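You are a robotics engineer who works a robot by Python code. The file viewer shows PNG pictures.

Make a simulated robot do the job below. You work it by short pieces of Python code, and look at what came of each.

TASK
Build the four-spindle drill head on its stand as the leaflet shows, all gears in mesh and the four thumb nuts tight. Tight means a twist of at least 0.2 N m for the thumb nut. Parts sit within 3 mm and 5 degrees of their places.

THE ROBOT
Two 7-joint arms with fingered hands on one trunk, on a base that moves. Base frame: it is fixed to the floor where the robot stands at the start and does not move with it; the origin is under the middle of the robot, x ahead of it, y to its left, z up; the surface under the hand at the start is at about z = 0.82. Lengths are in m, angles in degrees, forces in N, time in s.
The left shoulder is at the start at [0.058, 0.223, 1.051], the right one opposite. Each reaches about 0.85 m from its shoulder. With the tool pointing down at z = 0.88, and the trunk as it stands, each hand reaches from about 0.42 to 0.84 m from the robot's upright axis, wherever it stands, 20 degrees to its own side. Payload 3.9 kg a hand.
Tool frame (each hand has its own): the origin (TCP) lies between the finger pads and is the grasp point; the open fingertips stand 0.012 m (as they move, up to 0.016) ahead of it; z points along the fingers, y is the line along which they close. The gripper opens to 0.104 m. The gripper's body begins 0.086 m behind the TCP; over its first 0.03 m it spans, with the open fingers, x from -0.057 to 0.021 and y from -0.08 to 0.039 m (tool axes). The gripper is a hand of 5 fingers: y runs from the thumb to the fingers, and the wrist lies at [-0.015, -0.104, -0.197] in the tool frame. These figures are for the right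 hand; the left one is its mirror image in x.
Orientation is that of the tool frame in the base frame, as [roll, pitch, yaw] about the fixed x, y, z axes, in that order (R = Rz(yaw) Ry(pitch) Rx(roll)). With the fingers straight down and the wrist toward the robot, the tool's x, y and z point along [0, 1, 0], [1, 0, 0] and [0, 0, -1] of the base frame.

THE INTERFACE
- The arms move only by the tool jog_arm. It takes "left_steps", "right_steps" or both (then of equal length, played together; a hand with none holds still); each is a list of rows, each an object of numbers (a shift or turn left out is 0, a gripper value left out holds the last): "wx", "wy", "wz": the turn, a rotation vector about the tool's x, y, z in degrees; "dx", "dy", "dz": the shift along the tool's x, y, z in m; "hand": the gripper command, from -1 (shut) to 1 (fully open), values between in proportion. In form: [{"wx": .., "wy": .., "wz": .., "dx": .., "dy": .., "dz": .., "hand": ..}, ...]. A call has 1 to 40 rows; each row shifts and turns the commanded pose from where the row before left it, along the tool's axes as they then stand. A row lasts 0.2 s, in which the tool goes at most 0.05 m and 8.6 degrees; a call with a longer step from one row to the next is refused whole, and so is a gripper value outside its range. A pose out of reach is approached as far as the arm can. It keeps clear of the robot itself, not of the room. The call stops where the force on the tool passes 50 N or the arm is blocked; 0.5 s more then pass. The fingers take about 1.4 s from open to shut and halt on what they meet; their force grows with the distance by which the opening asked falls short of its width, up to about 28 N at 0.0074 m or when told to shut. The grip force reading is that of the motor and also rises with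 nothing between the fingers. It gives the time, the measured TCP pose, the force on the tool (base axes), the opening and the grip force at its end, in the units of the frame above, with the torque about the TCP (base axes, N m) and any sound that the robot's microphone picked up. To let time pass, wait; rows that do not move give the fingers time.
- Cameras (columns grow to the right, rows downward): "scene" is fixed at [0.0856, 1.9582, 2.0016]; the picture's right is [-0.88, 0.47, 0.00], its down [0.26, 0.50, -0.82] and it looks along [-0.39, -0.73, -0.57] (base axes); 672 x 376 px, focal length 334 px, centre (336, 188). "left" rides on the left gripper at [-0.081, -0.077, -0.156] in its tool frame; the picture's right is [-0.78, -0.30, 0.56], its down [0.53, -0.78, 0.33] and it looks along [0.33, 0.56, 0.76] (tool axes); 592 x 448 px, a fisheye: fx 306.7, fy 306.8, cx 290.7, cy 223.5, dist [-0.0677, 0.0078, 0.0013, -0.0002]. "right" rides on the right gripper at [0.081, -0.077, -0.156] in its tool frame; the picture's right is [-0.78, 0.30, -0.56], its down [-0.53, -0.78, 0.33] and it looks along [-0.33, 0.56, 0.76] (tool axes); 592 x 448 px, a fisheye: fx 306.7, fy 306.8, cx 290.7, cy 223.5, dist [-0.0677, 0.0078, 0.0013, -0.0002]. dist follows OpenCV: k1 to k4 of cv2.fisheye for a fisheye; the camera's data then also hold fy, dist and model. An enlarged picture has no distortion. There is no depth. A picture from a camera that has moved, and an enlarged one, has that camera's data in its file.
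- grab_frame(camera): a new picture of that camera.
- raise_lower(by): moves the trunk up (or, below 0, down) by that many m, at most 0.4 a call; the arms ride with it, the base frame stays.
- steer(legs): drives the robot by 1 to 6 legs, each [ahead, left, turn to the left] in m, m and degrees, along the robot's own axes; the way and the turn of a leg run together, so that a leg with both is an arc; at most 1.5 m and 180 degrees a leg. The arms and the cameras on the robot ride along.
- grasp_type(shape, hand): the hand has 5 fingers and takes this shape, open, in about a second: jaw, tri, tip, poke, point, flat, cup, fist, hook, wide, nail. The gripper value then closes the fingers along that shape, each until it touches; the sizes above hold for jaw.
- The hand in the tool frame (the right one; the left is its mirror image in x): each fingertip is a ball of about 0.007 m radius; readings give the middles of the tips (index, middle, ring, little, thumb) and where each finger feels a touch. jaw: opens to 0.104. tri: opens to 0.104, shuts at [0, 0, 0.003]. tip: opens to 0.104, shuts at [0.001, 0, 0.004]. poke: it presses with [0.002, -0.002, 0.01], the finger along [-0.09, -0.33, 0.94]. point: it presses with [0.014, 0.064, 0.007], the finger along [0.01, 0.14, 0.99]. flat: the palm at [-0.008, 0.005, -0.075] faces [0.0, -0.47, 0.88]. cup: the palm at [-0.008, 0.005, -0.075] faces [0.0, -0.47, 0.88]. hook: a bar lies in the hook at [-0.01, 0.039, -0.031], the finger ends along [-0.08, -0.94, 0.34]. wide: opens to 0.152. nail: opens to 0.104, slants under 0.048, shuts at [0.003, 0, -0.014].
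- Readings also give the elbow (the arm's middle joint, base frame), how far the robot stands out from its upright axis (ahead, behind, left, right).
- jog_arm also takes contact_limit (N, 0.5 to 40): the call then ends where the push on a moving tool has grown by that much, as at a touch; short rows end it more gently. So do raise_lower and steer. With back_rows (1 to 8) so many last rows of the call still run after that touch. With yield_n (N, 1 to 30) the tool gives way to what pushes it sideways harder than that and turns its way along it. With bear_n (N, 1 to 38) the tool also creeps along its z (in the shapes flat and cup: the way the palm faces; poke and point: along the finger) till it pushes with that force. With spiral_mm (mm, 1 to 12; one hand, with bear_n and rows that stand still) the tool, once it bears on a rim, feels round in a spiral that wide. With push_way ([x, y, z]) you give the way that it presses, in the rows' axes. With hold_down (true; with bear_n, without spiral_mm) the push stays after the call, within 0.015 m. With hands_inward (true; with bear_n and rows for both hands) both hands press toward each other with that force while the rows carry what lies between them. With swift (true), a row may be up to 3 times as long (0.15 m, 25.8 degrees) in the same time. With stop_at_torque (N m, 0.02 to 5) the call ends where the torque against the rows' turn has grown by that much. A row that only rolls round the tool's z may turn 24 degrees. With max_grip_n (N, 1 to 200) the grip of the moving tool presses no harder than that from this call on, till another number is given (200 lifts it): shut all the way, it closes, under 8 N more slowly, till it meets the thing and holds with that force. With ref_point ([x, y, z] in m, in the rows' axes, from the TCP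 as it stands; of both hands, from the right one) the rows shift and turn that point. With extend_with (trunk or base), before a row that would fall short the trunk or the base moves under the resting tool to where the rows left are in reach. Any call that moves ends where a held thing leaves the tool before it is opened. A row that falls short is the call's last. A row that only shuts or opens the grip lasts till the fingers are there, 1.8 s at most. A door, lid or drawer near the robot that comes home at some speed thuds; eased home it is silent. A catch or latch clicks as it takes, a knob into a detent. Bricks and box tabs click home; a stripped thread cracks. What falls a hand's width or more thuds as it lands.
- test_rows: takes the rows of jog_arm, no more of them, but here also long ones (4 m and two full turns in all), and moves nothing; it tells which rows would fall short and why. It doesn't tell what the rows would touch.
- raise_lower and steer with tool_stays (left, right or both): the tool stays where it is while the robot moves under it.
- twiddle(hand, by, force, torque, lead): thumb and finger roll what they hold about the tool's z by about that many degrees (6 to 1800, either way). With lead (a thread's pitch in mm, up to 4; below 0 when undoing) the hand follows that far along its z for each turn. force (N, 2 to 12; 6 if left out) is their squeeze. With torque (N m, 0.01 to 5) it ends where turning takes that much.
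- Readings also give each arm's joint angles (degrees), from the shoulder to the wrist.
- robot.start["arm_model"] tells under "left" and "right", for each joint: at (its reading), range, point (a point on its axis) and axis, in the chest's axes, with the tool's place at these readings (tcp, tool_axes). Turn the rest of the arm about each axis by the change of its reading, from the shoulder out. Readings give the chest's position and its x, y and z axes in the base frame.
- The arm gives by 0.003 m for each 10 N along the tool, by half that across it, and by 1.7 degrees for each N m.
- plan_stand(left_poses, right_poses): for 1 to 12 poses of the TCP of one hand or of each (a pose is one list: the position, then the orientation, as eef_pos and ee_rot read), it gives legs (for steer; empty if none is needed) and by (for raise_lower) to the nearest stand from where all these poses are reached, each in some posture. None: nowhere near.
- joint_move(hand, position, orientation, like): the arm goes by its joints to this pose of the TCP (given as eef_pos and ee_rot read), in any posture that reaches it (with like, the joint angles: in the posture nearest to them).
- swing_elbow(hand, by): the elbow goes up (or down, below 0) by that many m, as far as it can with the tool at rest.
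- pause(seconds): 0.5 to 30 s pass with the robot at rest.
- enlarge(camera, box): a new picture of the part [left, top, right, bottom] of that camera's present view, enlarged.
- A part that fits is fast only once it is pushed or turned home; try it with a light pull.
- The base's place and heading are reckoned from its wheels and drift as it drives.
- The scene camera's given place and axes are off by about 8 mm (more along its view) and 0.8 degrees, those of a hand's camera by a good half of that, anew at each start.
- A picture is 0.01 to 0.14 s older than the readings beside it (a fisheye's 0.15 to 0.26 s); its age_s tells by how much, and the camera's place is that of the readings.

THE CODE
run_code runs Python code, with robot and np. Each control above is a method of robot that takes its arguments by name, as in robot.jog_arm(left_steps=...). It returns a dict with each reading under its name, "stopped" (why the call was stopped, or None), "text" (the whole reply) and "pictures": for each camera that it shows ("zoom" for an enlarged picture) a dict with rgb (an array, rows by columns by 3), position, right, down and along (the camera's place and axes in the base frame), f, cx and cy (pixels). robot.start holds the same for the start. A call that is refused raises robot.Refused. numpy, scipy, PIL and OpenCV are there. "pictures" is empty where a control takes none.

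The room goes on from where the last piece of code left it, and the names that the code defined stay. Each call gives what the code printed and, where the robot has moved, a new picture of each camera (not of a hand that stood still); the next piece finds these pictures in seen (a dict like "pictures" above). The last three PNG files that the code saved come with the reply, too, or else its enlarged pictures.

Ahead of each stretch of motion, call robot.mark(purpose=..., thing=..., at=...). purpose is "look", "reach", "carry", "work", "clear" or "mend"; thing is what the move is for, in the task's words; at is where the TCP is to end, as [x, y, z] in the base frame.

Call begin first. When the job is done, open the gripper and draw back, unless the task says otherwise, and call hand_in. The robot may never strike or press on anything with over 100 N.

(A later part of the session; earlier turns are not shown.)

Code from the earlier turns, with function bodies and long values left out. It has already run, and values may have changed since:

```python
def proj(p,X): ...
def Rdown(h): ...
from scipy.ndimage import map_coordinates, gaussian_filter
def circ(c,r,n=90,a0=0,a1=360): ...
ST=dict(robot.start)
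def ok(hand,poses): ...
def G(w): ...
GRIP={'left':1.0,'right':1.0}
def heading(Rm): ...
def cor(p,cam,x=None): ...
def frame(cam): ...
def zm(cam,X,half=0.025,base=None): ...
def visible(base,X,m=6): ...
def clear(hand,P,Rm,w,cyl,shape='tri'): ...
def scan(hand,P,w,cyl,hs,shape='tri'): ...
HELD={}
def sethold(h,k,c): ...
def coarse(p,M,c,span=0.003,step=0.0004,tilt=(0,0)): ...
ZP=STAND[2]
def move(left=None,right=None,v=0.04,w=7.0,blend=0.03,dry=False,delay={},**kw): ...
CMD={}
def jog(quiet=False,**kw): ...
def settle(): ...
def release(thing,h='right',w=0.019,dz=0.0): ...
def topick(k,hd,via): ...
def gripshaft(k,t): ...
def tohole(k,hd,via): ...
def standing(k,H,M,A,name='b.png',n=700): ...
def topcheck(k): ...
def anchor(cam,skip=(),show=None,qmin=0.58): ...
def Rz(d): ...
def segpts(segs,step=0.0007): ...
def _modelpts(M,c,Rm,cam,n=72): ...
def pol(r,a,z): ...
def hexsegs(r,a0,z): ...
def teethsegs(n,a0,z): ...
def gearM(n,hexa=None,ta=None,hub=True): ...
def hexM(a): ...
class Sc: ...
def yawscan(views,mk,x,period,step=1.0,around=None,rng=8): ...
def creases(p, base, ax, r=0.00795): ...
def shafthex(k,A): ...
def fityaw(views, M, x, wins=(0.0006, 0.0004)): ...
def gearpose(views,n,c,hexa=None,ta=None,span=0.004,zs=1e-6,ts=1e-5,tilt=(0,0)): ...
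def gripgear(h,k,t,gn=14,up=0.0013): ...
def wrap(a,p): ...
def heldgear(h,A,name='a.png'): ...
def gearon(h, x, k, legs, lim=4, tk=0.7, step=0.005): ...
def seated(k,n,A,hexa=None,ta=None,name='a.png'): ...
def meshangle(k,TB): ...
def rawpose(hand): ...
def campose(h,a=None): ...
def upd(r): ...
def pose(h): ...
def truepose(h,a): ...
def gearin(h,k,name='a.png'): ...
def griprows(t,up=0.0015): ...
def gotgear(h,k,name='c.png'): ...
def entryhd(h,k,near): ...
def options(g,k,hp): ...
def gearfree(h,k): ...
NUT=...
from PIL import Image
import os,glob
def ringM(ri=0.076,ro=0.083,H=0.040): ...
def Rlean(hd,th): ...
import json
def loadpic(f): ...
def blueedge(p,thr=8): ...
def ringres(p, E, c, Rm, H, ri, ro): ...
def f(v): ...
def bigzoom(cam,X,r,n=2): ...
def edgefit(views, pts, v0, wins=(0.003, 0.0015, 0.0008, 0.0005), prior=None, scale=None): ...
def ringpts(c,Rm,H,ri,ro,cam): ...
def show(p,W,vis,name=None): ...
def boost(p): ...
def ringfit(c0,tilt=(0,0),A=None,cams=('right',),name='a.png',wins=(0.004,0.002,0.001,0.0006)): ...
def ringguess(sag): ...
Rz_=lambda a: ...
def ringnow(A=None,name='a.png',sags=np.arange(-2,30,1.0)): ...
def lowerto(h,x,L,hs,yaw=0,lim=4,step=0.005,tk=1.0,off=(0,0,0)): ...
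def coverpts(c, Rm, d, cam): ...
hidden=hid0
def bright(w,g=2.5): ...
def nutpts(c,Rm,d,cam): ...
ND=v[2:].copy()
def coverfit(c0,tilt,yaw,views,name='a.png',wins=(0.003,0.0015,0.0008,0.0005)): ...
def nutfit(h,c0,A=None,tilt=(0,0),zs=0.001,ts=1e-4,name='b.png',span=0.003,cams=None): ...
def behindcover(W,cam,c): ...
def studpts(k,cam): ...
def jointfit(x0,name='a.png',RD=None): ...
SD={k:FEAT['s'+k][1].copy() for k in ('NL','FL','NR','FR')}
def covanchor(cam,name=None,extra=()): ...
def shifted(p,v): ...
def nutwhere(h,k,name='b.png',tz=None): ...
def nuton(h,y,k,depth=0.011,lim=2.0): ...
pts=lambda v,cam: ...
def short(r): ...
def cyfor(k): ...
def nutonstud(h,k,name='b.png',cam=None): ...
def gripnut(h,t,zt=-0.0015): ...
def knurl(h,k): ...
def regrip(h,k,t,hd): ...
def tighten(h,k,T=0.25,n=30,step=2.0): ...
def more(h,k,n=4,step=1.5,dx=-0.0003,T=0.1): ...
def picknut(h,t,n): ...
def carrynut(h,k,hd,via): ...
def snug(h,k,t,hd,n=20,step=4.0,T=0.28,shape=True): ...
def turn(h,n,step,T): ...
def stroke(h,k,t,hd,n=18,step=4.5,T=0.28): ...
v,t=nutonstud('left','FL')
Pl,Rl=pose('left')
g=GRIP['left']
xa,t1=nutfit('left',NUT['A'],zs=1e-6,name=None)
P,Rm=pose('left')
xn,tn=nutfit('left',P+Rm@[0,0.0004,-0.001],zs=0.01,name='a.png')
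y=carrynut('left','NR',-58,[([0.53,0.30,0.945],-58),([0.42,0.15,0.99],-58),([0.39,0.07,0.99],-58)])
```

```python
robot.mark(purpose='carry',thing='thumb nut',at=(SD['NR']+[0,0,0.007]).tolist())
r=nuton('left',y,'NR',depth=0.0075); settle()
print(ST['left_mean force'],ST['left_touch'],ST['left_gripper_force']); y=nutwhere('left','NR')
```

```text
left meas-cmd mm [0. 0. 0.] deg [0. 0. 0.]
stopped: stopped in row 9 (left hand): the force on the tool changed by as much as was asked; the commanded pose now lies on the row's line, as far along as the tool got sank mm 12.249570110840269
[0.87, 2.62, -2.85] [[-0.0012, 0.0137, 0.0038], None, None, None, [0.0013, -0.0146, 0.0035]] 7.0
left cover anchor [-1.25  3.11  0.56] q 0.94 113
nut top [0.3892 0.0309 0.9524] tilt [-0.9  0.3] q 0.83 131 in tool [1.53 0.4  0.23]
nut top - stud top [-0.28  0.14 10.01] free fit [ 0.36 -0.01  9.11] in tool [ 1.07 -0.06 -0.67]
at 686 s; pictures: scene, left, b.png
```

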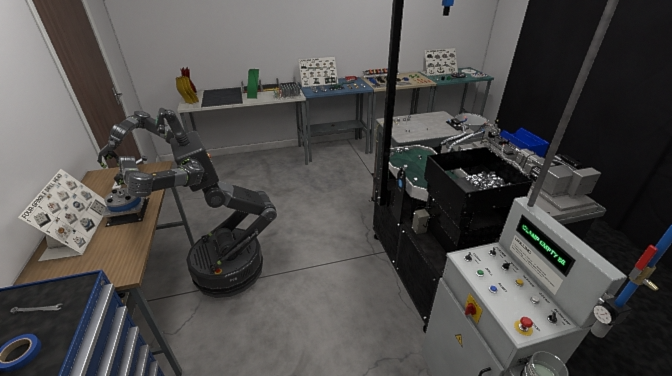

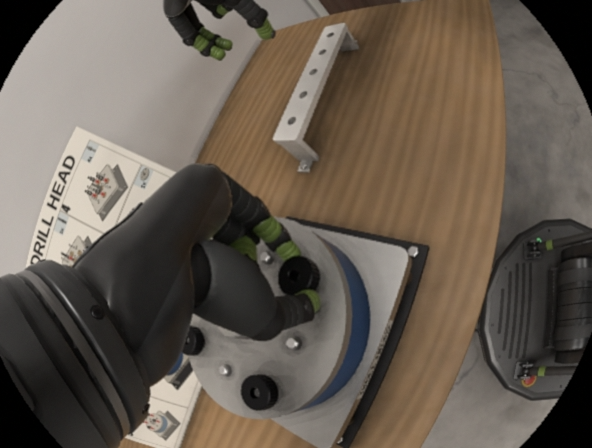

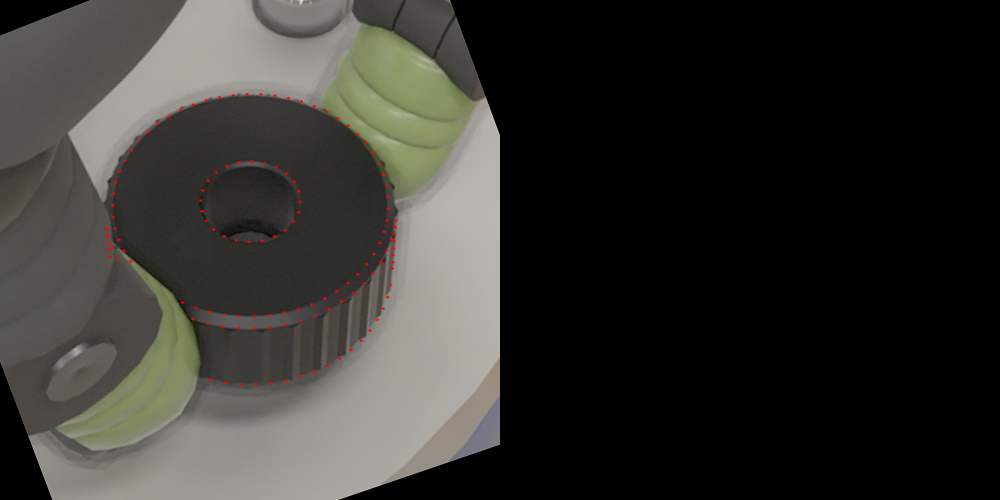

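```python
robot.mark(purpose='work',thing='thumb nut',at=(pose('left')[0]-[0,0,0.006]).tolist())
jog(left_steps=[dict(dx=0.0008,dz=0.0018)],quiet=True)
r=upd(robot.twiddle(hand='left',by=1030,lead=1.25)); short(r); print(r['left_moment'],r['left_eef_pos'],r['left_ee_rot'],r['left_opening']); CMD.clear(); GRIP['left']=G(r['left_opening'])
v,t=nutonstud('left','NR'); print(heading(pose('left')[1]))
```

```text
left meas-cmd mm [-1.4 -1.4  0.3] deg [ 0.   0.1 -0.1]
{'stopped': None, 'clock': 739.9, 'fingers rolled': 1028.0, 'strokes': 27}
['clock: 739.9', 'fingers rolled: 1028.0', 'strokes: 27']
[0.0, 0.0, -0.02] [0.3887, 0.0314, 0.9467] [179.7, -0.1, 31.9] 0.0288
left cover anchor [0.26 2.85 0.31] q 0.93 112
NR nut top - stud top [0.16 0.23 4.55] tilt [0.1 1. ] q 0.84 in tool [ 0.39 -0.99  0.74]
-58.184237954371326
at 740 s; pictures: scene, left, b.png
```

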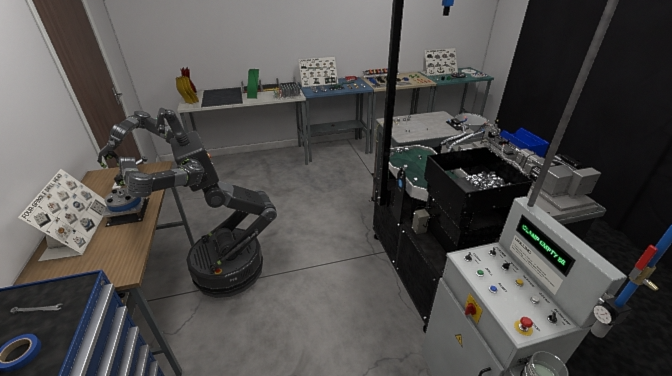

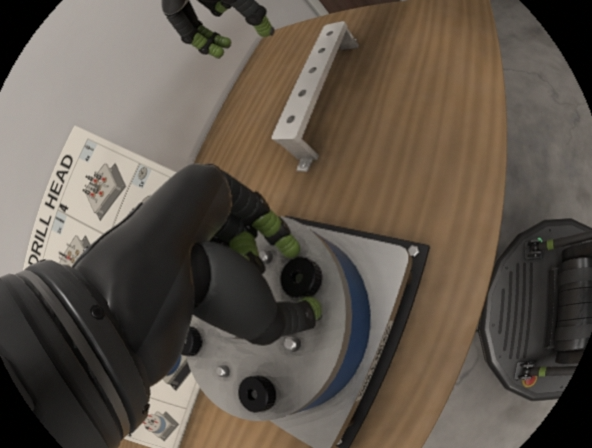

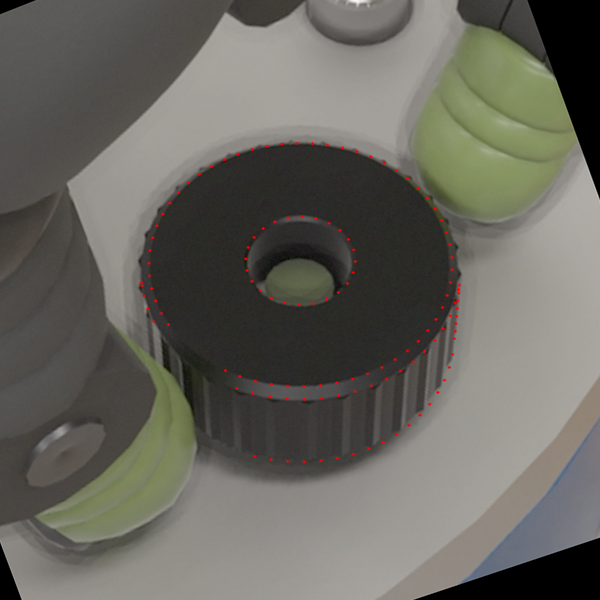

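```python
c=SD['NR']+[0,0,0.0042]; best=None
for hd in (-15,-20,-25,-30,-35):
    m=min(clear('left',c+[0,0,z],Rdown(hd),w,cyfor('NR'),'tri')[0] for z,w in ((0.012,0.104),(0.0106,0.08),(0.007,0.07),(0.007,0.06),(0.003,0.055),(0.003,0.045),(-0.0006,0.04),(-0.002,0.036)))
    print(hd,round(m*1000,1))
    if best is None or m>best[0]: best=(m,hd)
print(ok('left',[(c,Rdown(best[1])),(c,Rdown(best[1]-76))]))
```

```text
-15 3.3
-20 4.7
-25 3.4
-30 2.5
-35 2.3
ok
at 740 s; pictures: scene
```

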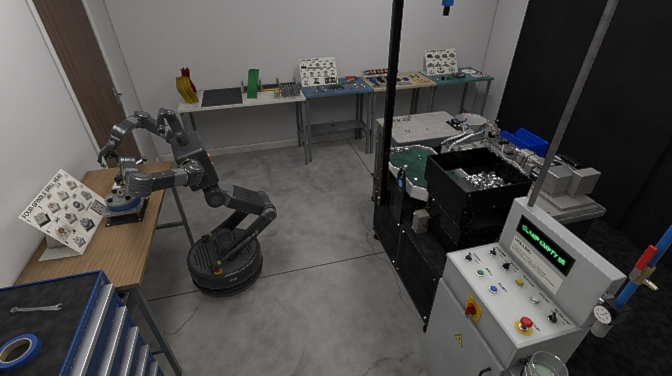

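```python
h='left'; P,Rm=pose(h); c=P+Rm@t
robot.mark(purpose='reach',thing='thumb nut',at=(c-[0,0,0.002]).tolist())
move(left=[(np.r_[(P[:2]+c[:2])/2,P[2]+0.008],Rm,G(0.036)),(c+[0,0,0.02],Rdown(-20),G(0.045))],v=0.02,w=8)
upd(robot.grasp_type(shape='tri',hand=h)); GRIP[h]=1.0
v,t=nutonstud(h,'NR',name=None); d=t-[0.0005,0.0003,-0.002]
rows=[dict(dx=float(d[0]*a),dy=float(d[1]*a),dz=float(d[2]*b),hand=G(w)) for a,b,w in ((0.4,0.05,0.085),(0.3,0.1,0.068),(0.3,0.15,0.052),(0,0.2,0.04),(0,0.25,0.036),(0,0.15,0.036),(0,0.1,0.036))]+[dict(dx=0.0),dict(hand=-1.0),dict(dx=0.0)]
r=jog(left_steps=rows,max_grip_n=28); print('gripped',r[h+'_moment'],r[h+'_gripper_force'])
turn(h,17,4.5,0.28)
v,t=nutonstud('left','NR')
```

```text
t 742.0 stopped: None
  left [0.388  0.0336 0.9675] hd -20.2 tilt -0.0 -0.0 F [-1.1, -1.1, -0.7] M [0.0, -0.03, 0.0] open 0.0421 grip 0.0
   > left joints allow a turn about the tool's z of: [230.0, -140.0]
    left meas-cmd mm [ 0.5  2.3 -0.5] deg [-0.  -0.  -0.2]
left cover anchor [-0.35  0.26  1.27] q 0.96 132
NR nut top - stud top [-0.    0.02  5.26] tilt [-0.7  0.2] q 0.77 in tool [ 0.23 -0.08 19.82]
t 746.9 stopped: None
  left [0.3874 0.0308 0.9447] hd -20.3 tilt -0.1 0.1 F [-1.8, 0.6, 0.2] M [0.0, 0.01, -0.04] open 0.017 grip 27.6
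   > left_mean force: [-0.8, 0.42, 0.15]
   > left_touch: [[-0.0062, 0.0108, 0.0028], [0.0095, 0.0108, 0.0032], -, -, [-0.0008, -0.0117, 0.0033]]
   > right_mean force: [0.02, 0.06, -0.15]
   > left joints allow a turn about the tool's z of: [230.0, -140.0]
    left meas-cmd mm [ 0.4 -0.4 -1.6] deg [ 0.  -0.1 -0.3]
gripped [0.0, 0.01, -0.04] 27.6
    left meas-cmd mm [-0.2  1.  -2. ] deg [-0.  -0.1 -0.1]
{'stopped': None, 'clock': 750.9}
['clock: 750.9', "left joints allow a turn about the tool's z of: [160.0, -220.0]"]
moments [[0.02, -0.03, 0.18], [0.0, -0.03, 0.21]] turned 76.3 [[-0.0074, 0.0114, 0.004], [0.0075, 0.0122, 0.0039], None, None, [-0.0017, -0.0123, 0.003]] [3.17, 0.77, 0.48] 0.0158 27.9
    left meas-cmd mm [-4.   0.4 -1.2] deg [-0.   0.  -0.3]
left cover anchor [0.82 0.84 1.84] q 0.73 121
NR nut top - stud top [-0.37 -0.25  2.  ] tilt [-0.2 -0.2] q 0.72 in tool [ 3.15 -1.62  1.04]
at 753 s; pictures: scene, left, b.png
```

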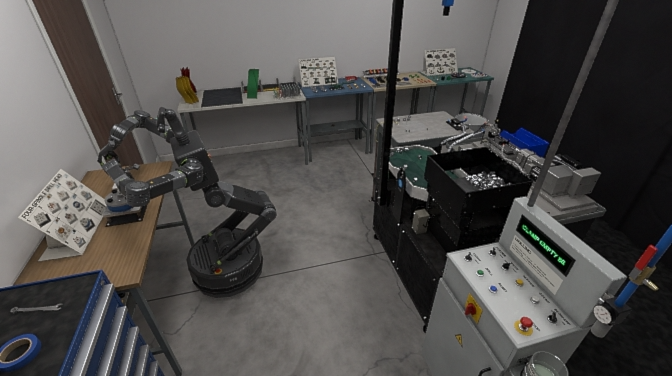

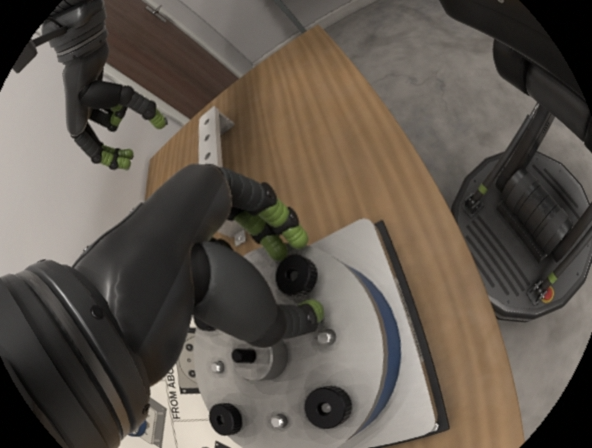

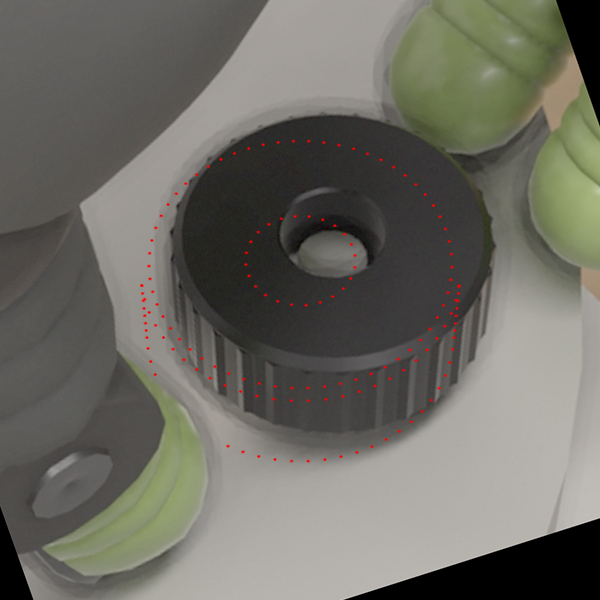

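```python
P,Rm=pose('left'); xn,t=nutfit('left',P+Rm@[0,0.0003,-0.002],zs=0.001,name='a.png',span=0.005)
assert np.abs(t[:2]).max()<0.005 and abs(t[2]+0.002)<0.003
stroke('left','NR',t-[0.0003,0.0003,0.0006],-60,n=10,step=3.5,T=0.29)
P,Rm=pose('left'); xn,t=nutfit('left',P+Rm@[0,0.0003,-0.002],zs=0.001,name='b.png',span=0.005)
```

```text
nut top [0.3854 0.0297 0.9455] tilt [0. 0.] q 0.83 156 in tool [ 2.56  1.62 -0.42]
t 754.6 stopped: None
  left [0.3878 0.0301 0.9444] hd -59.8 tilt 0.1 -0.3 F [0.0, -1.0, 0.3] M [0.0, 0.0, -0.01] open 0.0352 grip 0.0
   > left joints allow a turn about the tool's z of: [190.0, -180.0]
    left meas-cmd mm [-0.7  0.4 -1.4] deg [-0.1  0.4 -0.1]
t 756.2 stopped: None
  left [0.3872 0.0297 0.9448] hd -60.1 tilt 0.2 -0.4 F [0.4, 1.5, 0.3] M [-0.04, -0.03, 0.03] open 0.0147 grip 27.9
   > left_mean force: [-0.12, -0.14, 0.16]
   > left_touch: [[-0.007, 0.0105, 0.0048], [0.0063, 0.0096, 0.0045], -, -, [0.0001, -0.0141, 0.003]]
   > right_mean force: [-0.05, -0.06, 0.06]
   > left joints allow a turn about the tool's z of: [190.0, -180.0]
    left meas-cmd mm [-1.3  0.  -0.9] deg [-0.1  0.4 -0.4]
gripped [-0.04, -0.03, 0.03] 27.9
    left meas-cmd mm [-2.3  1.3 -0.2] deg [-0.3  0.3  0.2]
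{'stopped': None, 'clock': 759.9}
['clock: 759.9', "left joints allow a turn about the tool's z of: [160.0, -220.0]"]
moments [[-0.06, 0.01, 0.21], [-0.05, -0.02, 0.31]] turned 34.3 [[-0.0095, 0.0091, 0.0043], [0.0077, 0.0098, 0.0027], None, None, [-0.0031, -0.014, 0.0025]] [-1.09, 2.01, -0.19] 0.0095 27.9
    left meas-cmd mm [-1.8 -0.1 -0.3] deg [-0.3  0.4 -0.1]
nut top [0.387  0.0301 0.9466] tilt [-0.  0.] q 0.86 156 in tool [ 0.24 -0.56 -1.05]
at 762 s; pictures: scene, a.png, b.png
```

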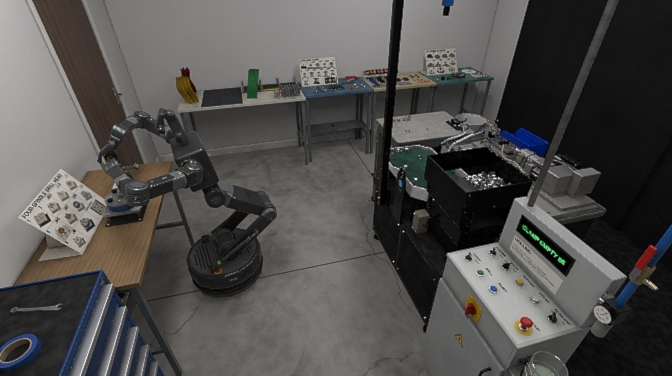

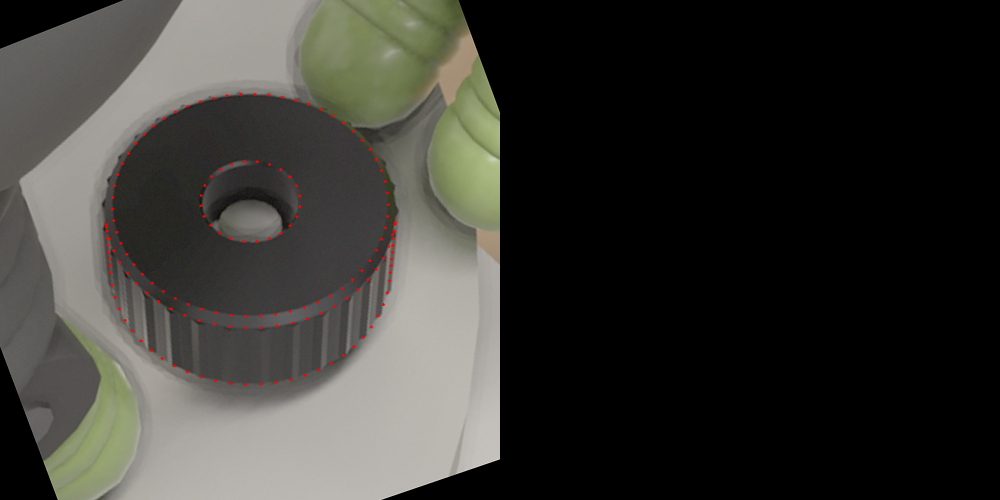

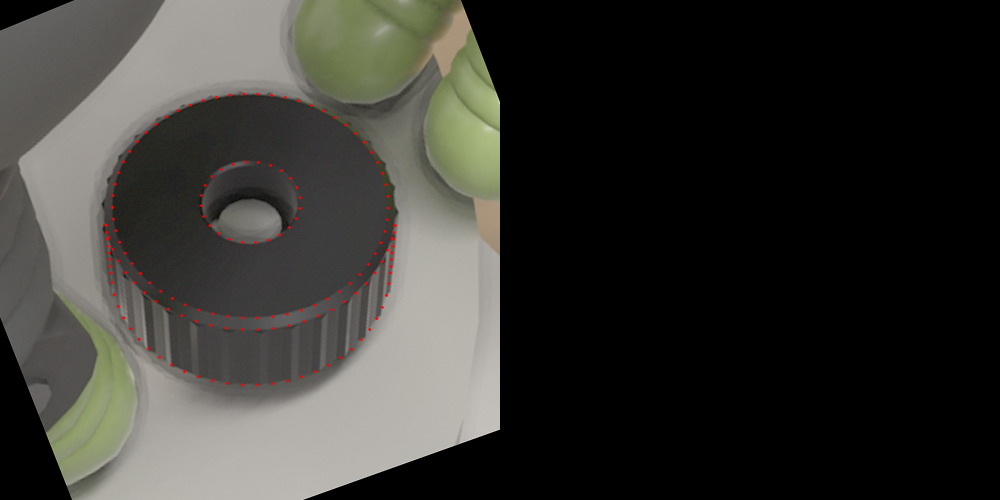

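```python
ON=['NL','FR','FL','NR']
for w in (0.02,0.035): scan('left',np.r_[SD['NL'][:2],ZP+0.0625],w,cyfor('NL'),range(-110,21,5),'tri')
c=SD['NL']+[0,0,0.0025]; Pl,Rl=pose('left'); print(heading(Rl))
for hd in (-70,-10,5): print(hd,ok('left',[(Pl+[0,0,0.035],Rl),(c+[0,0,0.035],Rdown(hd)),(c,Rdown(hd)),(c,Rdown(hd-25))]))
```

```text
left -110:10 -105:10 -100:10 -95:8 -90:7 -85:5 -80:4 -75:4 -70:4 -65:4 -60:5 -55:7 -50:8 -45:7 -40:7 -35:7 -30:8 -25:8 -20:8 -15:9 -10:9 -5:10 0:10 5:10 10:9 15:9 20:10
left -110:7 -105:6 -100:5 -95:5 -90:2 -85:0 -80:-2 -75:-3 -70:-3 -65:-2 -60:-1 -55:0 -50:1 -45:0 -40:0 -35:1 -30:3 -25:4 -20:4 -15:4 -10:5 -5:6 0:6 5:5 10:5 15:5 20:6
-94.7875125876944
-70 ok
-10 ok
5 ok
at 763 s; pictures: scene
```

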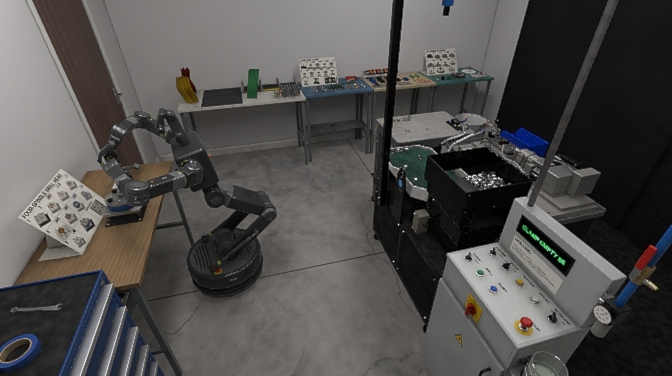

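```python
g=GRIP['left']; c=SD['NL']+[0,0,0.0042]
robot.mark(purpose='reach',thing='thumb nut',at=(c-[0,0,0.002]).tolist())
move(left=[(Pl+[0,0,0.02],Rl,g),(Pl+[0,0.012,0.036],Rdown(-80),g),(c+[-0.002,-0.01,0.034],Rdown(-10),g),(c+[0,0,0.018],Rdown(0),g)],v=0.03,w=8,blend=0.015); settle()
v,t=nutonstud('left','NL',name='b.png'); d=t-[0.0005,0.0003,-0.002]; assert np.abs(d[:2]).max()<0.006
KA=[];KS=[]; knurl('left','NL')
rows=[dict(dx=float(d[0]*a),dy=float(d[1]*a),dz=float(d[2]*b)) for a,b in ((0.6,0.2),(0.4,0.3),(0,0.3),(0,0.2))]+[dict(dx=0.0),dict(hand=-1.0),dict(dx=0.0)]
r=jog(left_steps=rows,max_grip_n=28); print('gripped',r['left_moment'],r['left_gripper_force'])
turn('left',9,2.5,0.26); knurl('left','NL')
```

```text
t 766.0 stopped: None
  left [0.4088 0.1221 0.9661] hd -0.3 tilt -0.3 0.1 F [-0.9, 0.7, -0.1] M [0.01, 0.02, 0.0] open 0.0355 grip 0.1
   > left joints allow a turn about the tool's z of: [240.0, -130.0]
    left meas-cmd mm [ 0.1  2.3 -0.8] deg [-0.2  0.1 -0.3]
left cover anchor [0.53 0.54 0.18] q 0.94 220
NL nut top - stud top [ 0.06 -0.04  5.6 ] tilt [-1.3  0.5] q 0.78 in tool [-2.61 -2.25 16.87]
t 769.1 stopped: None
  left [0.4069 0.1199 0.9486] hd -0.3 tilt -0.4 0.1 F [-0.4, -1.7, 0.2] M [0.0, 0.0, 0.06] open 0.0187 grip 20.1
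   > left_mean force: [-0.25, -0.15, 0.16]
   > left_touch: [[-0.0082, 0.0114, 0.0042], [0.0072, 0.0108, 0.0029], -, -, [0.0002, -0.0129, 0.0034]]
   > right_mean force: [0.0, -0.07, 0.0]
   > left joints allow a turn about the tool's z of: [250.0, -120.0]
    left meas-cmd mm [0.6 3.1 0.6] deg [-0.2  0.1 -0.4]
gripped [0.0, 0.0, 0.06] 20.1
    left meas-cmd mm [0.2 1.2 0.2] deg [-0.1  0.4  0.2]
{'stopped': None, 'clock': 772.0}
['clock: 772.0', "left joints allow a turn about the tool's z of: [220.0, -150.0]"]
moments [[-0.03, -0.03, 0.2], [0.0, 0.0, 0.22]] turned 21.9 [[-0.0077, 0.0111, 0.0042], [0.0064, 0.0102, 0.003], None, None, [-0.0012, -0.0134, 0.003]] [-1.41, -0.55, 2.34] 0.0147 28.0
    left meas-cmd mm [ 0.5  1.7 -1.4] deg [-0.1  0.3 -0.1]
at 774 s; pictures: scene, left, b.png, c.png
```

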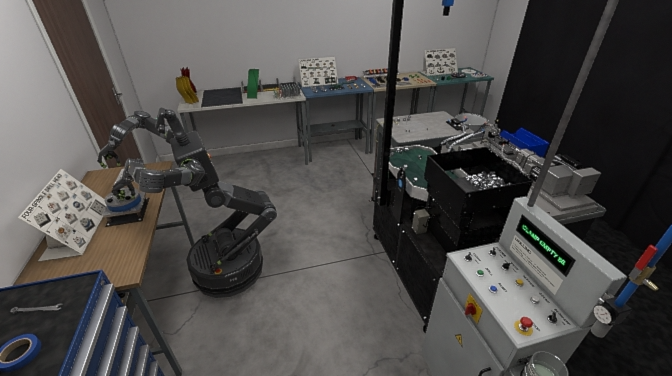

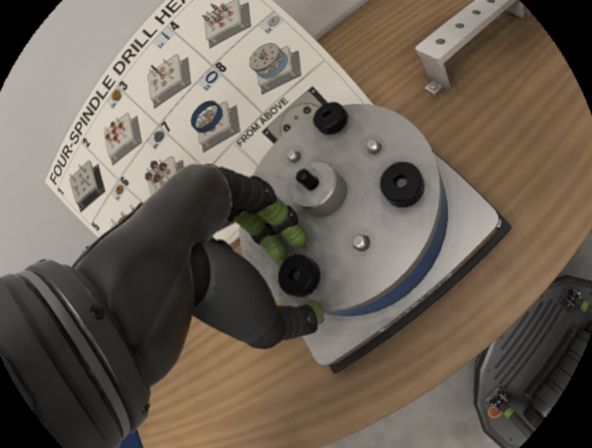

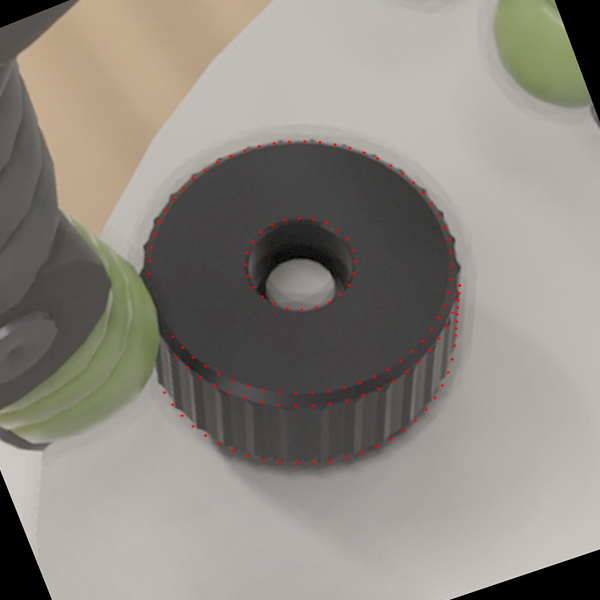

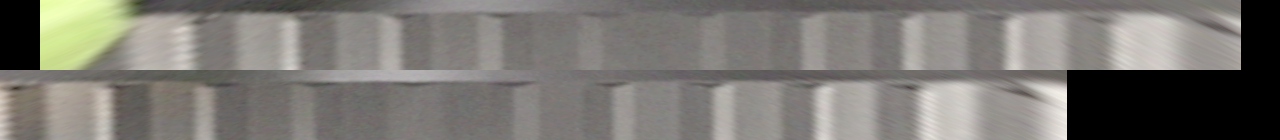

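```python
zf=sorted(glob.glob('pics/*_zoom.json'),key=lambda f:int(os.path.basename(f).split('_')[0]))
def nutzooms(k,n0=2200):
    out=[];last=None
    for f in zf:
        if int(os.path.basename(f).split('_')[0])<n0: continue
        d=json.load(open(f)); pos=np.array(d['position']); u=SD[k]-pos; D=np.linalg.norm(u)
        if D<0.235 and np.linalg.norm(np.cross(u,d['along']))<0.009 and d['f']>1800:
            if last is not None and np.linalg.norm(pos-last)<0.0004: out[-1]=f
            else: out.append(f)
            last=pos
    return out
def ridge(f,k,cam,Ns=(28,29,30,31,32)):
    p=bright(cor(loadpic(f),cam),1.8); c=SD[k]+[0,0,0.0042]
    M=dict(prof=[(-0.0105,0,0.0046,0.0046,0.0135,0.0135)],circles=[(0.0046,0),(0.0128,0),(0.0135,-0.0105,'near')],sides=[],segs=[])
    c=coarse(p,M,c,0.005); pts=lambda v,cm:nutpts(np.r_[v,c[2]],np.eye(3),ND,cm); v,q,n=edgefit([p],pts,c[:2],wins=(0.001,0.0006,0.0004)); c=np.r_[v,c[2]]
    a0=np.degrees(np.arctan2(*(p['position']-c)[[1,0]])); an=np.round(a0)+np.arange(-180,180,0.25); rr=np.linspace(0.0122,0.0148,53)
    W=c+np.stack([rr[:,None]*np.cos(np.radians(an)),rr[:,None]*np.sin(np.radians(an)),-0.0011+0*rr[:,None]*an],-1); uv=proj(p,W.reshape(-1,3))
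    I=np.stack([map_coordinates(p['rgb'][:,:,j].astype(float),[uv[:,1],uv[:,0]],order=1) for j in range(3)],-1).reshape(len(rr),-1,3)
    gr=((I[:,:,1]>I[:,:,2]*1.25)).any(0); L=I.mean(2); far=(np.abs(an-a0)>100)&~gr&(L[-1]>L[0]+50); near=(np.abs(an-a0)<50)&~gr
    sf=((L[-1]-L)/(L[-1]-L[0]+1e-6)).clip(0,1).sum(0); sn=-L[16:34].min(0); res={}
    for nm,s,m in (('far',sf,far),('near',sn,near)):
        w=gaussian_filter(m*1.0,6)>0.97; s=(s-gaussian_filter(s*w,24)/(gaussian_filter(w*1.0,24)+1e-9))*w
        res[nm]=({N:(s*np.exp(-1j*N*np.radians(an))).sum()/(np.abs(s).sum()+1e-9) for N in Ns},w.sum()//4)
    return a0,res,I
fl=nutzooms('NL'); imgs=[]; RES={}
for f in fl:
    a0,res,I=ridge(f,'NL','left'); RES[f]=res; imgs.append(np.clip(I*1.3,0,255).astype(np.uint8))
    print(f[5:9],'a0 %.1f'%a0,*[(nm,n,{N:(round(abs(z),2),round((-np.degrees(np.angle(z))/N)%(360/N),1)) for N,z in r.items() if N in(28,29,30)}) for nm,(r,n) in res.items()])
Image.fromarray(np.vstack(imgs)).save('a.png')
```

```text
Traceback (most recent call last):
  File "code186", line 30, in <module>
    Image.fromarray(np.vstack(imgs)).save('a.png')
                    ~~~~~~~~~^^^^^^
ValueError: need at least one array to concatenate
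at 774 s; pictures: none, as the robot has not moved
```

```python
print(len(zf),zf[-3:],json.load(open(zf[-1])))
def nutzooms(k,n0=2200):
    out=[];last=None
    for f in zf:
        if int(os.path.basename(f).split('_')[0])<n0: continue
        d=json.load(open(f)); d={a:(np.array(b) if isinstance(b,list) else b) for a,b in d.items()}; pos=d['position']; D=np.linalg.norm(SD[k]-pos)
        if D>0.235 or d['f']*0.027/D<200: continue
        uv=proj(d,SD[k]+[0,0,0.002])[0]
        if np.abs(uv-296).max()<110:
            if last is not None and np.linalg.norm(pos-last)<0.0004: out[-1]=f
            else: out.append(f)
            last=pos
    return out
fl=nutzooms('NL'); print(fl); imgs=[]; RES={}
for f in fl:
    a0,res,I=ridge(f,'NL','left'); RES[f]=res; imgs.append(np.clip(I*1.3,0,255).astype(np.uint8))
    print(f[5:9],'a0 %.1f'%a0,*['%s %d '%(nm,n)+' '.join('%d:%.2f@%.1f'%(N,abs(z),(-np.degrees(np.angle(z))/N)%(360/N)) for N,z in r.items() if N in(28,29,30))+' |' for nm,(r,n) in res.items()])
if imgs: Image.fromarray(np.vstack(imgs)).save('a.png')
```

```text
1033 ['pics/2772_zoom.json', 'pics/2774_zoom.json', 'pics/2784_zoom.json'] {'position': [0.3018, 0.0732, 1.0999], 'right': [-0.568, -0.6026, -0.5606], 'down': [-0.5131, 0.7918, -0.3313], 'along': [0.6436, 0.0995, -0.7589], 'f': 2208.4, 'cx': 251.5, 'cy': -104.7, 'age_s': 0.188}
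['pics/2252_zoom.json', 'pics/2297_zoom.json', 'pics/2311_zoom.json', 'pics/2332_zoom.json', 'pics/2343_zoom.json', 'pics/2351_zoom.json', 'pics/2378_zoom.json', 'pics/2392_zoom.json', 'pics/2398_zoom.json', 'pics/2411_zoom.json', 'pics/2427_zoom.json', 'pics/2774_zoom.json', 'pics/2784_zoom.json']
numpy/_core/fromnumeric.py:3860: RuntimeWarning: Mean of empty slice.
  return _methods._mean(a, axis=axis, dtype=dtype,
numpy/_core/_methods.py:144: RuntimeWarning: invalid value encountered in scalar divide
  ret = ret.dtype.type(ret / rcount)
2252 a0 47.3 far 0 28:0.00@0.0 29:0.00@0.0 30:0.00@0.0 | near 84 28:0.43@2.4 29:0.52@3.3 30:0.43@4.3 |
2297 a0 -104.3 far 0 28:0.00@0.0 29:0.00@0.0 30:0.00@0.0 | near 91 28:0.31@4.8 29:0.34@1.4 30:0.32@10.0 |
2311 a0 -106.1 far 7 28:0.24@0.7 29:0.25@2.7 30:0.27@4.5 | near 59 28:0.60@0.3 29:0.70@9.7 30:0.72@6.4 |
2332 a0 -105.6 far 49 28:0.07@1.3 29:0.26@5.8 30:0.42@9.0 | near 44 28:0.50@1.8 29:0.62@11.2 30:0.70@8.0 |
2343 a0 -105.6 far 20 28:0.03@1.0 29:0.16@7.1 30:0.33@10.6 | near 39 28:0.72@4.4 29:0.72@1.9 30:0.71@11.6 |
2351 a0 112.7 far 48 28:0.57@3.0 29:0.60@11.1 30:0.59@6.6 | near 55 28:0.42@8.9 29:0.46@2.0 30:0.65@6.8 |
2378 a0 -94.5 far 154 28:0.09@2.0 29:0.39@4.5 30:0.57@7.0 | near 94 28:0.28@0.3 29:0.51@10.2 30:0.68@7.1 |
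2392 a0 -96.0 far 48 28:0.44@10.6 29:0.52@2.5 30:0.58@7.0 | near 37 28:0.67@10.8 29:0.68@8.2 30:0.67@5.7 |
2398 a0 -141.0 far 55 28:0.47@1.7 29:0.47@5.1 30:0.53@7.9 | near 60 28:0.49@6.9 29:0.57@2.3 30:0.61@9.9 |
2411 a0 -146.4 far 43 28:0.37@10.9 29:0.32@6.9 30:0.69@7.5 | near 94 28:0.40@6.3 29:0.55@0.4 30:0.65@6.9 |
2427 a0 -145.9 far 117 28:0.23@7.2 29:0.47@7.1 30:0.54@7.4 | near 93 28:0.50@6.9 29:0.59@0.9 30:0.65@7.4 |
2774 a0 -136.4 far 154 28:0.03@0.7 29:0.45@2.0 30:0.61@3.3 | near 94 28:0.32@1.5 29:0.28@8.3 30:0.27@2.7 |
2784 a0 -158.0 far 98 28:0.36@12.8 29:0.39@2.0 30:0.36@4.2 | near 94 28:0.39@2.5 29:0.51@9.4 30:0.59@3.7 |
at 774 s; pictures: a.png
```

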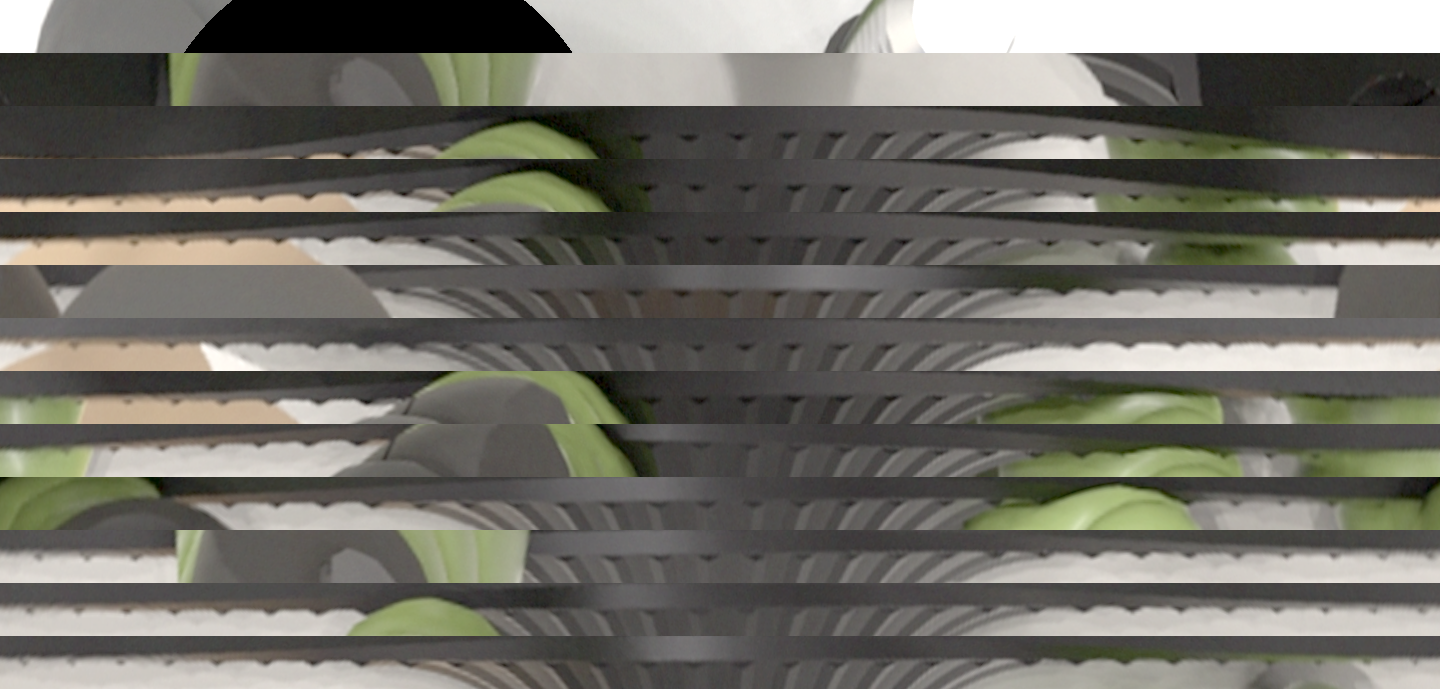

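```python
def ridgep(p,k):
    p=bright(p,1.8); c=SD[k]+[0,0,0.0042]
    M=dict(prof=[(-0.0105,0,0.0046,0.0046,0.0135,0.0135)],circles=[(0.0046,0),(0.0128,0),(0.0135,-0.0105,'near')],sides=[],segs=[])
    c=coarse(p,M,c,0.006); pts=lambda v,cm:nutpts(v,np.eye(3),ND,cm); c,q,n=edgefit([p],pts,c,wins=(0.001,0.0006,0.0004),prior=[1,1,0.002])
    a0=np.degrees(np.arctan2(*(p['position']-c)[[1,0]])); an=np.round(a0)+np.arange(-180,180,0.25); rr=np.linspace(0.0122,0.0148,53)
    W=c+np.stack([rr[:,None]*np.cos(np.radians(an)),rr[:,None]*np.sin(np.radians(an)),-0.0011+0*rr[:,None]*an],-1); uv=proj(p,W.reshape(-1,3))
    I=np.stack([map_coordinates(p['rgb'][:,:,j].astype(float),[uv[:,1],uv[:,0]],order=1) for j in range(3)],-1).reshape(len(rr),-1,3)
    gr=((I[:,:,1]>I[:,:,2]*1.25)).any(0); L=I.mean(2); far=(np.abs(an-a0)>100)&~gr&(L[-1]>L[0]+50); near=(np.abs(an-a0)<40)&~gr
    sf=((L[-1]-L)/(L[-1]-L[0]+1e-6)).clip(0,1).sum(0); sn=-L[14:36].min(0); o='a0 %.0f q %.2f'%(a0,q)
    for nm,s,m in (('far',sf,far),('near',sn,near)):
        w=gaussian_filter(m*1.0,6)>0.97; s=(s-gaussian_filter(s*w,24)/(gaussian_filter(w*1.0,24)+1e-9))*w; z=(s*np.exp(-30j*np.radians(an))).sum()/(np.abs(s).sum()+1e-9)
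        o+=' | %s(%d) %.2f @ %.1f'%(nm,w.sum()//4,abs(z),(-np.degrees(np.angle(z))/30)%12)
    return o,np.clip(I*1.3,0,255).astype(np.uint8)
import warnings; warnings.simplefilter('ignore')
imgs=[]
for k,cam in (('NL','left'),('FR','right'),('FL','left'),('NR','left')):
    for f in nutzooms(k,2340)[-8:]:
        try: o,I=ridgep(cor(loadpic(f),cam),k); print(k,f[5:9],o)
        except Exception as e: print(k,f,'fail')
    for cm in ('left','right'):
        b=frame(cm)
        if visible(b,SD[k],12) and hidden(circ(SD[k],0.014,24),b['position']).mean()<0.5:
            o,I=ridgep(zm(cm,SD[k],0.024),k); print(k,'NOW',cm,o); imgs.append(I)
Image.fromarray(np.vstack(imgs)).save('a.png')
```

```text
NL 2351 a0 113 q 0.83 | far(49) 0.66 @ 7.7 | near(33) 0.69 @ 6.9
NL 2378 a0 -95 q 0.85 | far(150) 0.57 @ 7.1 | near(74) 0.70 @ 6.9
NL 2392 a0 -96 q 0.84 | far(48) 0.56 @ 6.6 | near(34) 0.69 @ 5.8
NL 2398 a0 -141 q 0.76 | far(54) 0.62 @ 9.2 | near(51) 0.63 @ 8.4
NL 2411 a0 -146 q 0.83 | far(43) 0.72 @ 7.4 | near(74) 0.68 @ 6.8
NL 2427 a0 -146 q 0.77 | far(117) 0.55 @ 7.4 | near(74) 0.66 @ 7.2
NL 2774 a0 -136 q 0.78 | far(154) 0.63 @ 3.3 | near(74) 0.29 @ 3.7
NL 2784 a0 -158 q 0.80 | far(98) 0.53 @ 3.5 | near(74) 0.63 @ 3.7
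NL NOW left a0 -158 q 0.81 | far(96) 0.57 @ 3.6 | near(74) 0.64 @ 3.7
FR 2495 a0 158 q 0.82 | far(55) 0.52 @ 3.4 | near(46) 0.73 @ 2.1
FR 2497 a0 158 q 0.81 | far(50) 0.49 @ 3.1 | near(48) 0.74 @ 2.0
FR 2504 a0 142 q 0.75 | far(68) 0.18 @ 0.7 | near(50) 0.69 @ 11.6
FR 2512 a0 136 q 0.74 | far(72) 0.45 @ 1.0 | near(49) 0.71 @ 11.7
FR 2517 a0 136 q 0.81 | far(74) 0.56 @ 0.2 | near(48) 0.72 @ 11.9
FR 2529 a0 157 q 0.83 | far(77) 0.55 @ 1.4 | near(74) 0.74 @ 0.6
FR 2542 a0 121 q 0.85 | far(69) 0.55 @ 5.3 | near(56) 0.70 @ 4.5
FR 2549 a0 117 q 0.84 | far(50) 0.53 @ 4.5 | near(60) 0.70 @ 4.9
FR NOW left a0 160 q 0.80 | far(122) 0.47 @ 11.0 | near(74) 0.21 @ 10.2
FL 2591 a0 166 q 0.59 | far(1) 0.15 @ 6.2 | near(69) 0.18 @ 5.1
FL 2601 a0 166 q nan | far(58) 0.32 @ 1.0 | near(55) 0.66 @ 11.3
FL 2610 a0 166 q nan | far(44) 0.49 @ 7.5 | near(67) 0.71 @ 8.1
FL 2622 a0 -146 q 0.79 | far(154) 0.54 @ 8.8 | near(74) 0.59 @ 9.3
FL 2637 a0 134 q nan | far(74) 0.38 @ 4.0 | near(74) 0.71 @ 3.2
FL 2654 a0 167 q nan | far(87) 0.35 @ 10.3 | near(63) 0.70 @ 9.3
NR 2692 a0 165 q 0.74 | far(4) 0.70 @ 2.4 | near(74) 0.26 @ 3.4
NR 2703 a0 167 q 0.84 | far(102) 0.60 @ 3.6 | near(53) 0.69 @ 2.3
NR 2714 a0 167 q 0.85 | far(115) 0.60 @ 2.0 | near(67) 0.68 @ 1.4
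NR 2727 a0 -156 q 0.79 | far(154) 0.61 @ 2.0 | near(74) 0.60 @ 1.7
NR 2743 a0 128 q 0.85 | far(91) 0.57 @ 12.0 | near(70) 0.69 @ 11.7
NR 2756 a0 129 q 0.85 | far(56) 0.46 @ 1.1 | near(70) 0.69 @ 0.5
NR NOW left a0 154 q 0.88 | far(154) 0.59 @ 1.3 | near(74) 0.18 @ 9.1
at 774 s; pictures: a.png
```

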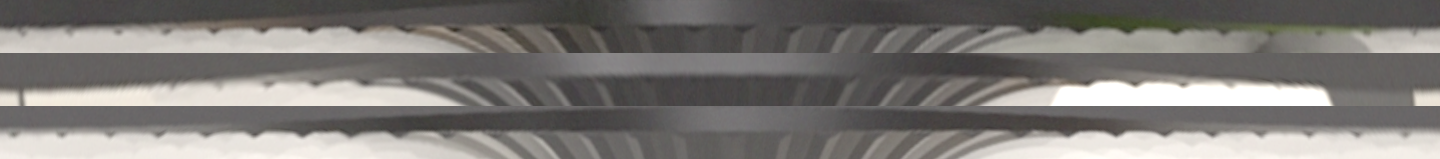

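```python
def nutin(h,name=None):
    P,Rm=pose(h); return nutfit(h,P+Rm@[0,0.0003,-0.002],zs=0.001,name=name,span=0.005)[1]
t=nutin('left'); P,Rm=pose('left'); c=P+Rm@t; R1=Rdown(20)
robot.mark(purpose='work',thing='thumb nut',at=(c-[0,0,0.002]).tolist())
move(left=[(c-R1@[0.0005,0.0003,-0.001],R1,G(0.035))],v=0.02,w=8)
r=jog(left_steps=[dict(hand=-1.0),dict(dx=0.0),dict(dx=0.0)],max_grip_n=200,quiet=True); L=[(0,r['left_moment'][2],r['left_moment'][2],r['left_opening'],r['left_force'],r['left_touch'],zm('left',SD['NL'],0.024))]
for i in range(5):
    r=upd(robot.jog_arm(left_steps=[dict(wz=4.0)]*2)); m1=r['left_moment'][2]; r=settle()
    L.append((8*(i+1),m1,r['left_moment'][2],r['left_opening'],r['left_mean force'],r['left_touch'],zm('left',SD['NL'],0.024)))
    if r['left_moment'][2]>0.38 or np.hypot(*r['left_mean force'][:2])>7: break
CMD.clear(); jog(left_steps=[dict(hand=G(0.036))],quiet=True); settle(); L.append((99,0,0,0,0,0,zm('left',SD['NL'],0.024)))
for a,m1,m2,w,F,tc_,p in L: print(a,m1,m2,w,F,tc_,ridgep(p,'NL')[0])
print(ST['clock'])
```

```text
nut top [0.4084 0.1192 0.9461] tilt [-0.  0.] q 0.78 156 in tool [1.21 1.17 0.54]
t 776.0 stopped: None
  left [0.4084 0.1213 0.9453] hd 20.1 tilt -0.3 -0.2 F [-0.9, -0.3, -0.1] M [0.03, -0.01, 0.0] open 0.0364 grip 0.1
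   > left joints allow a turn about the tool's z of: [270.0, -100.0]
    left meas-cmd mm [ 0.7  4.4 -1.2] deg [-0.1 -0.1  0. ]
    left meas-cmd mm [ 1.   4.8 -1.2] deg [-0.1 -0.2 -0. ]
    left meas-cmd mm [-0.  -0.2 -0.3] deg [-0.   0.  -0.5]
0 0.03 0.03 0.0162 [1.4, 2.4, 0.7] [[-0.008, 0.0083, 0.0044], [0.0056, 0.0099, 0.0038], None, None, [-0.0001, -0.0151, 0.003]] a0 -115 q 0.73 | far(34) 0.64 @ 3.2 | near(34) 0.76 @ 3.7
8 0.02 0.17 0.013 [0.82, 1.66, -0.05] [[-0.0082, 0.0103, 0.0047], [0.0053, 0.0101, 0.0036], None, None, [-0.001, -0.0144, 0.003]] a0 -123 q 0.77 | far(57) 0.41 @ 2.2 | near(44) 0.69 @ 3.6
16 0.26 0.25 0.0134 [1.81, 1.41, 1.7] [[-0.0057, 0.0097, 0.0039], [0.0045, 0.0104, 0.0041], None, None, [-0.0018, -0.0157, 0.0031]] a0 -130 q 0.74 | far(66) 0.57 @ 1.7 | near(55) 0.43 @ 2.0
24 0.27 0.17 0.0126 [-1.51, -1.56, 0.39] [[-0.0086, 0.0068, 0.0036], [0.0071, 0.0099, 0.0047], None, None, [0.0036, -0.0143, 0.0016]] a0 -139 q 0.76 | far(67) 0.47 @ 1.8 | near(59) 0.63 @ 1.5
32 0.14 0.26 0.0116 [-0.52, -0.49, -0.29] [[-0.0083, 0.0088, 0.0041], [0.0042, 0.0088, 0.0044], None, None, [0.0006, -0.0149, 0.0028]] a0 -147 q 0.73 | far(56) 0.49 @ 1.2 | near(52) 0.67 @ 1.8
40 0.34 0.32 0.013 [-0.35, -1.03, 0.21] [[-0.0092, 0.0088, 0.0042], [0.0069, 0.0083, 0.0044], None, None, [0.0013, -0.0144, 0.0031]] a0 -155 q 0.79 | far(60) 0.55 @ 8.2 | near(50) 0.66 @ 8.3
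99 0 0 0 0 0 a0 -156 q 0.80 | far(98) 0.54 @ 9.0 | near(74) 0.59 @ 8.9
787.0
at 787 s; pictures: scene, 2825_zoom.png, 2829_zoom.png, 2835_zoom.png
```

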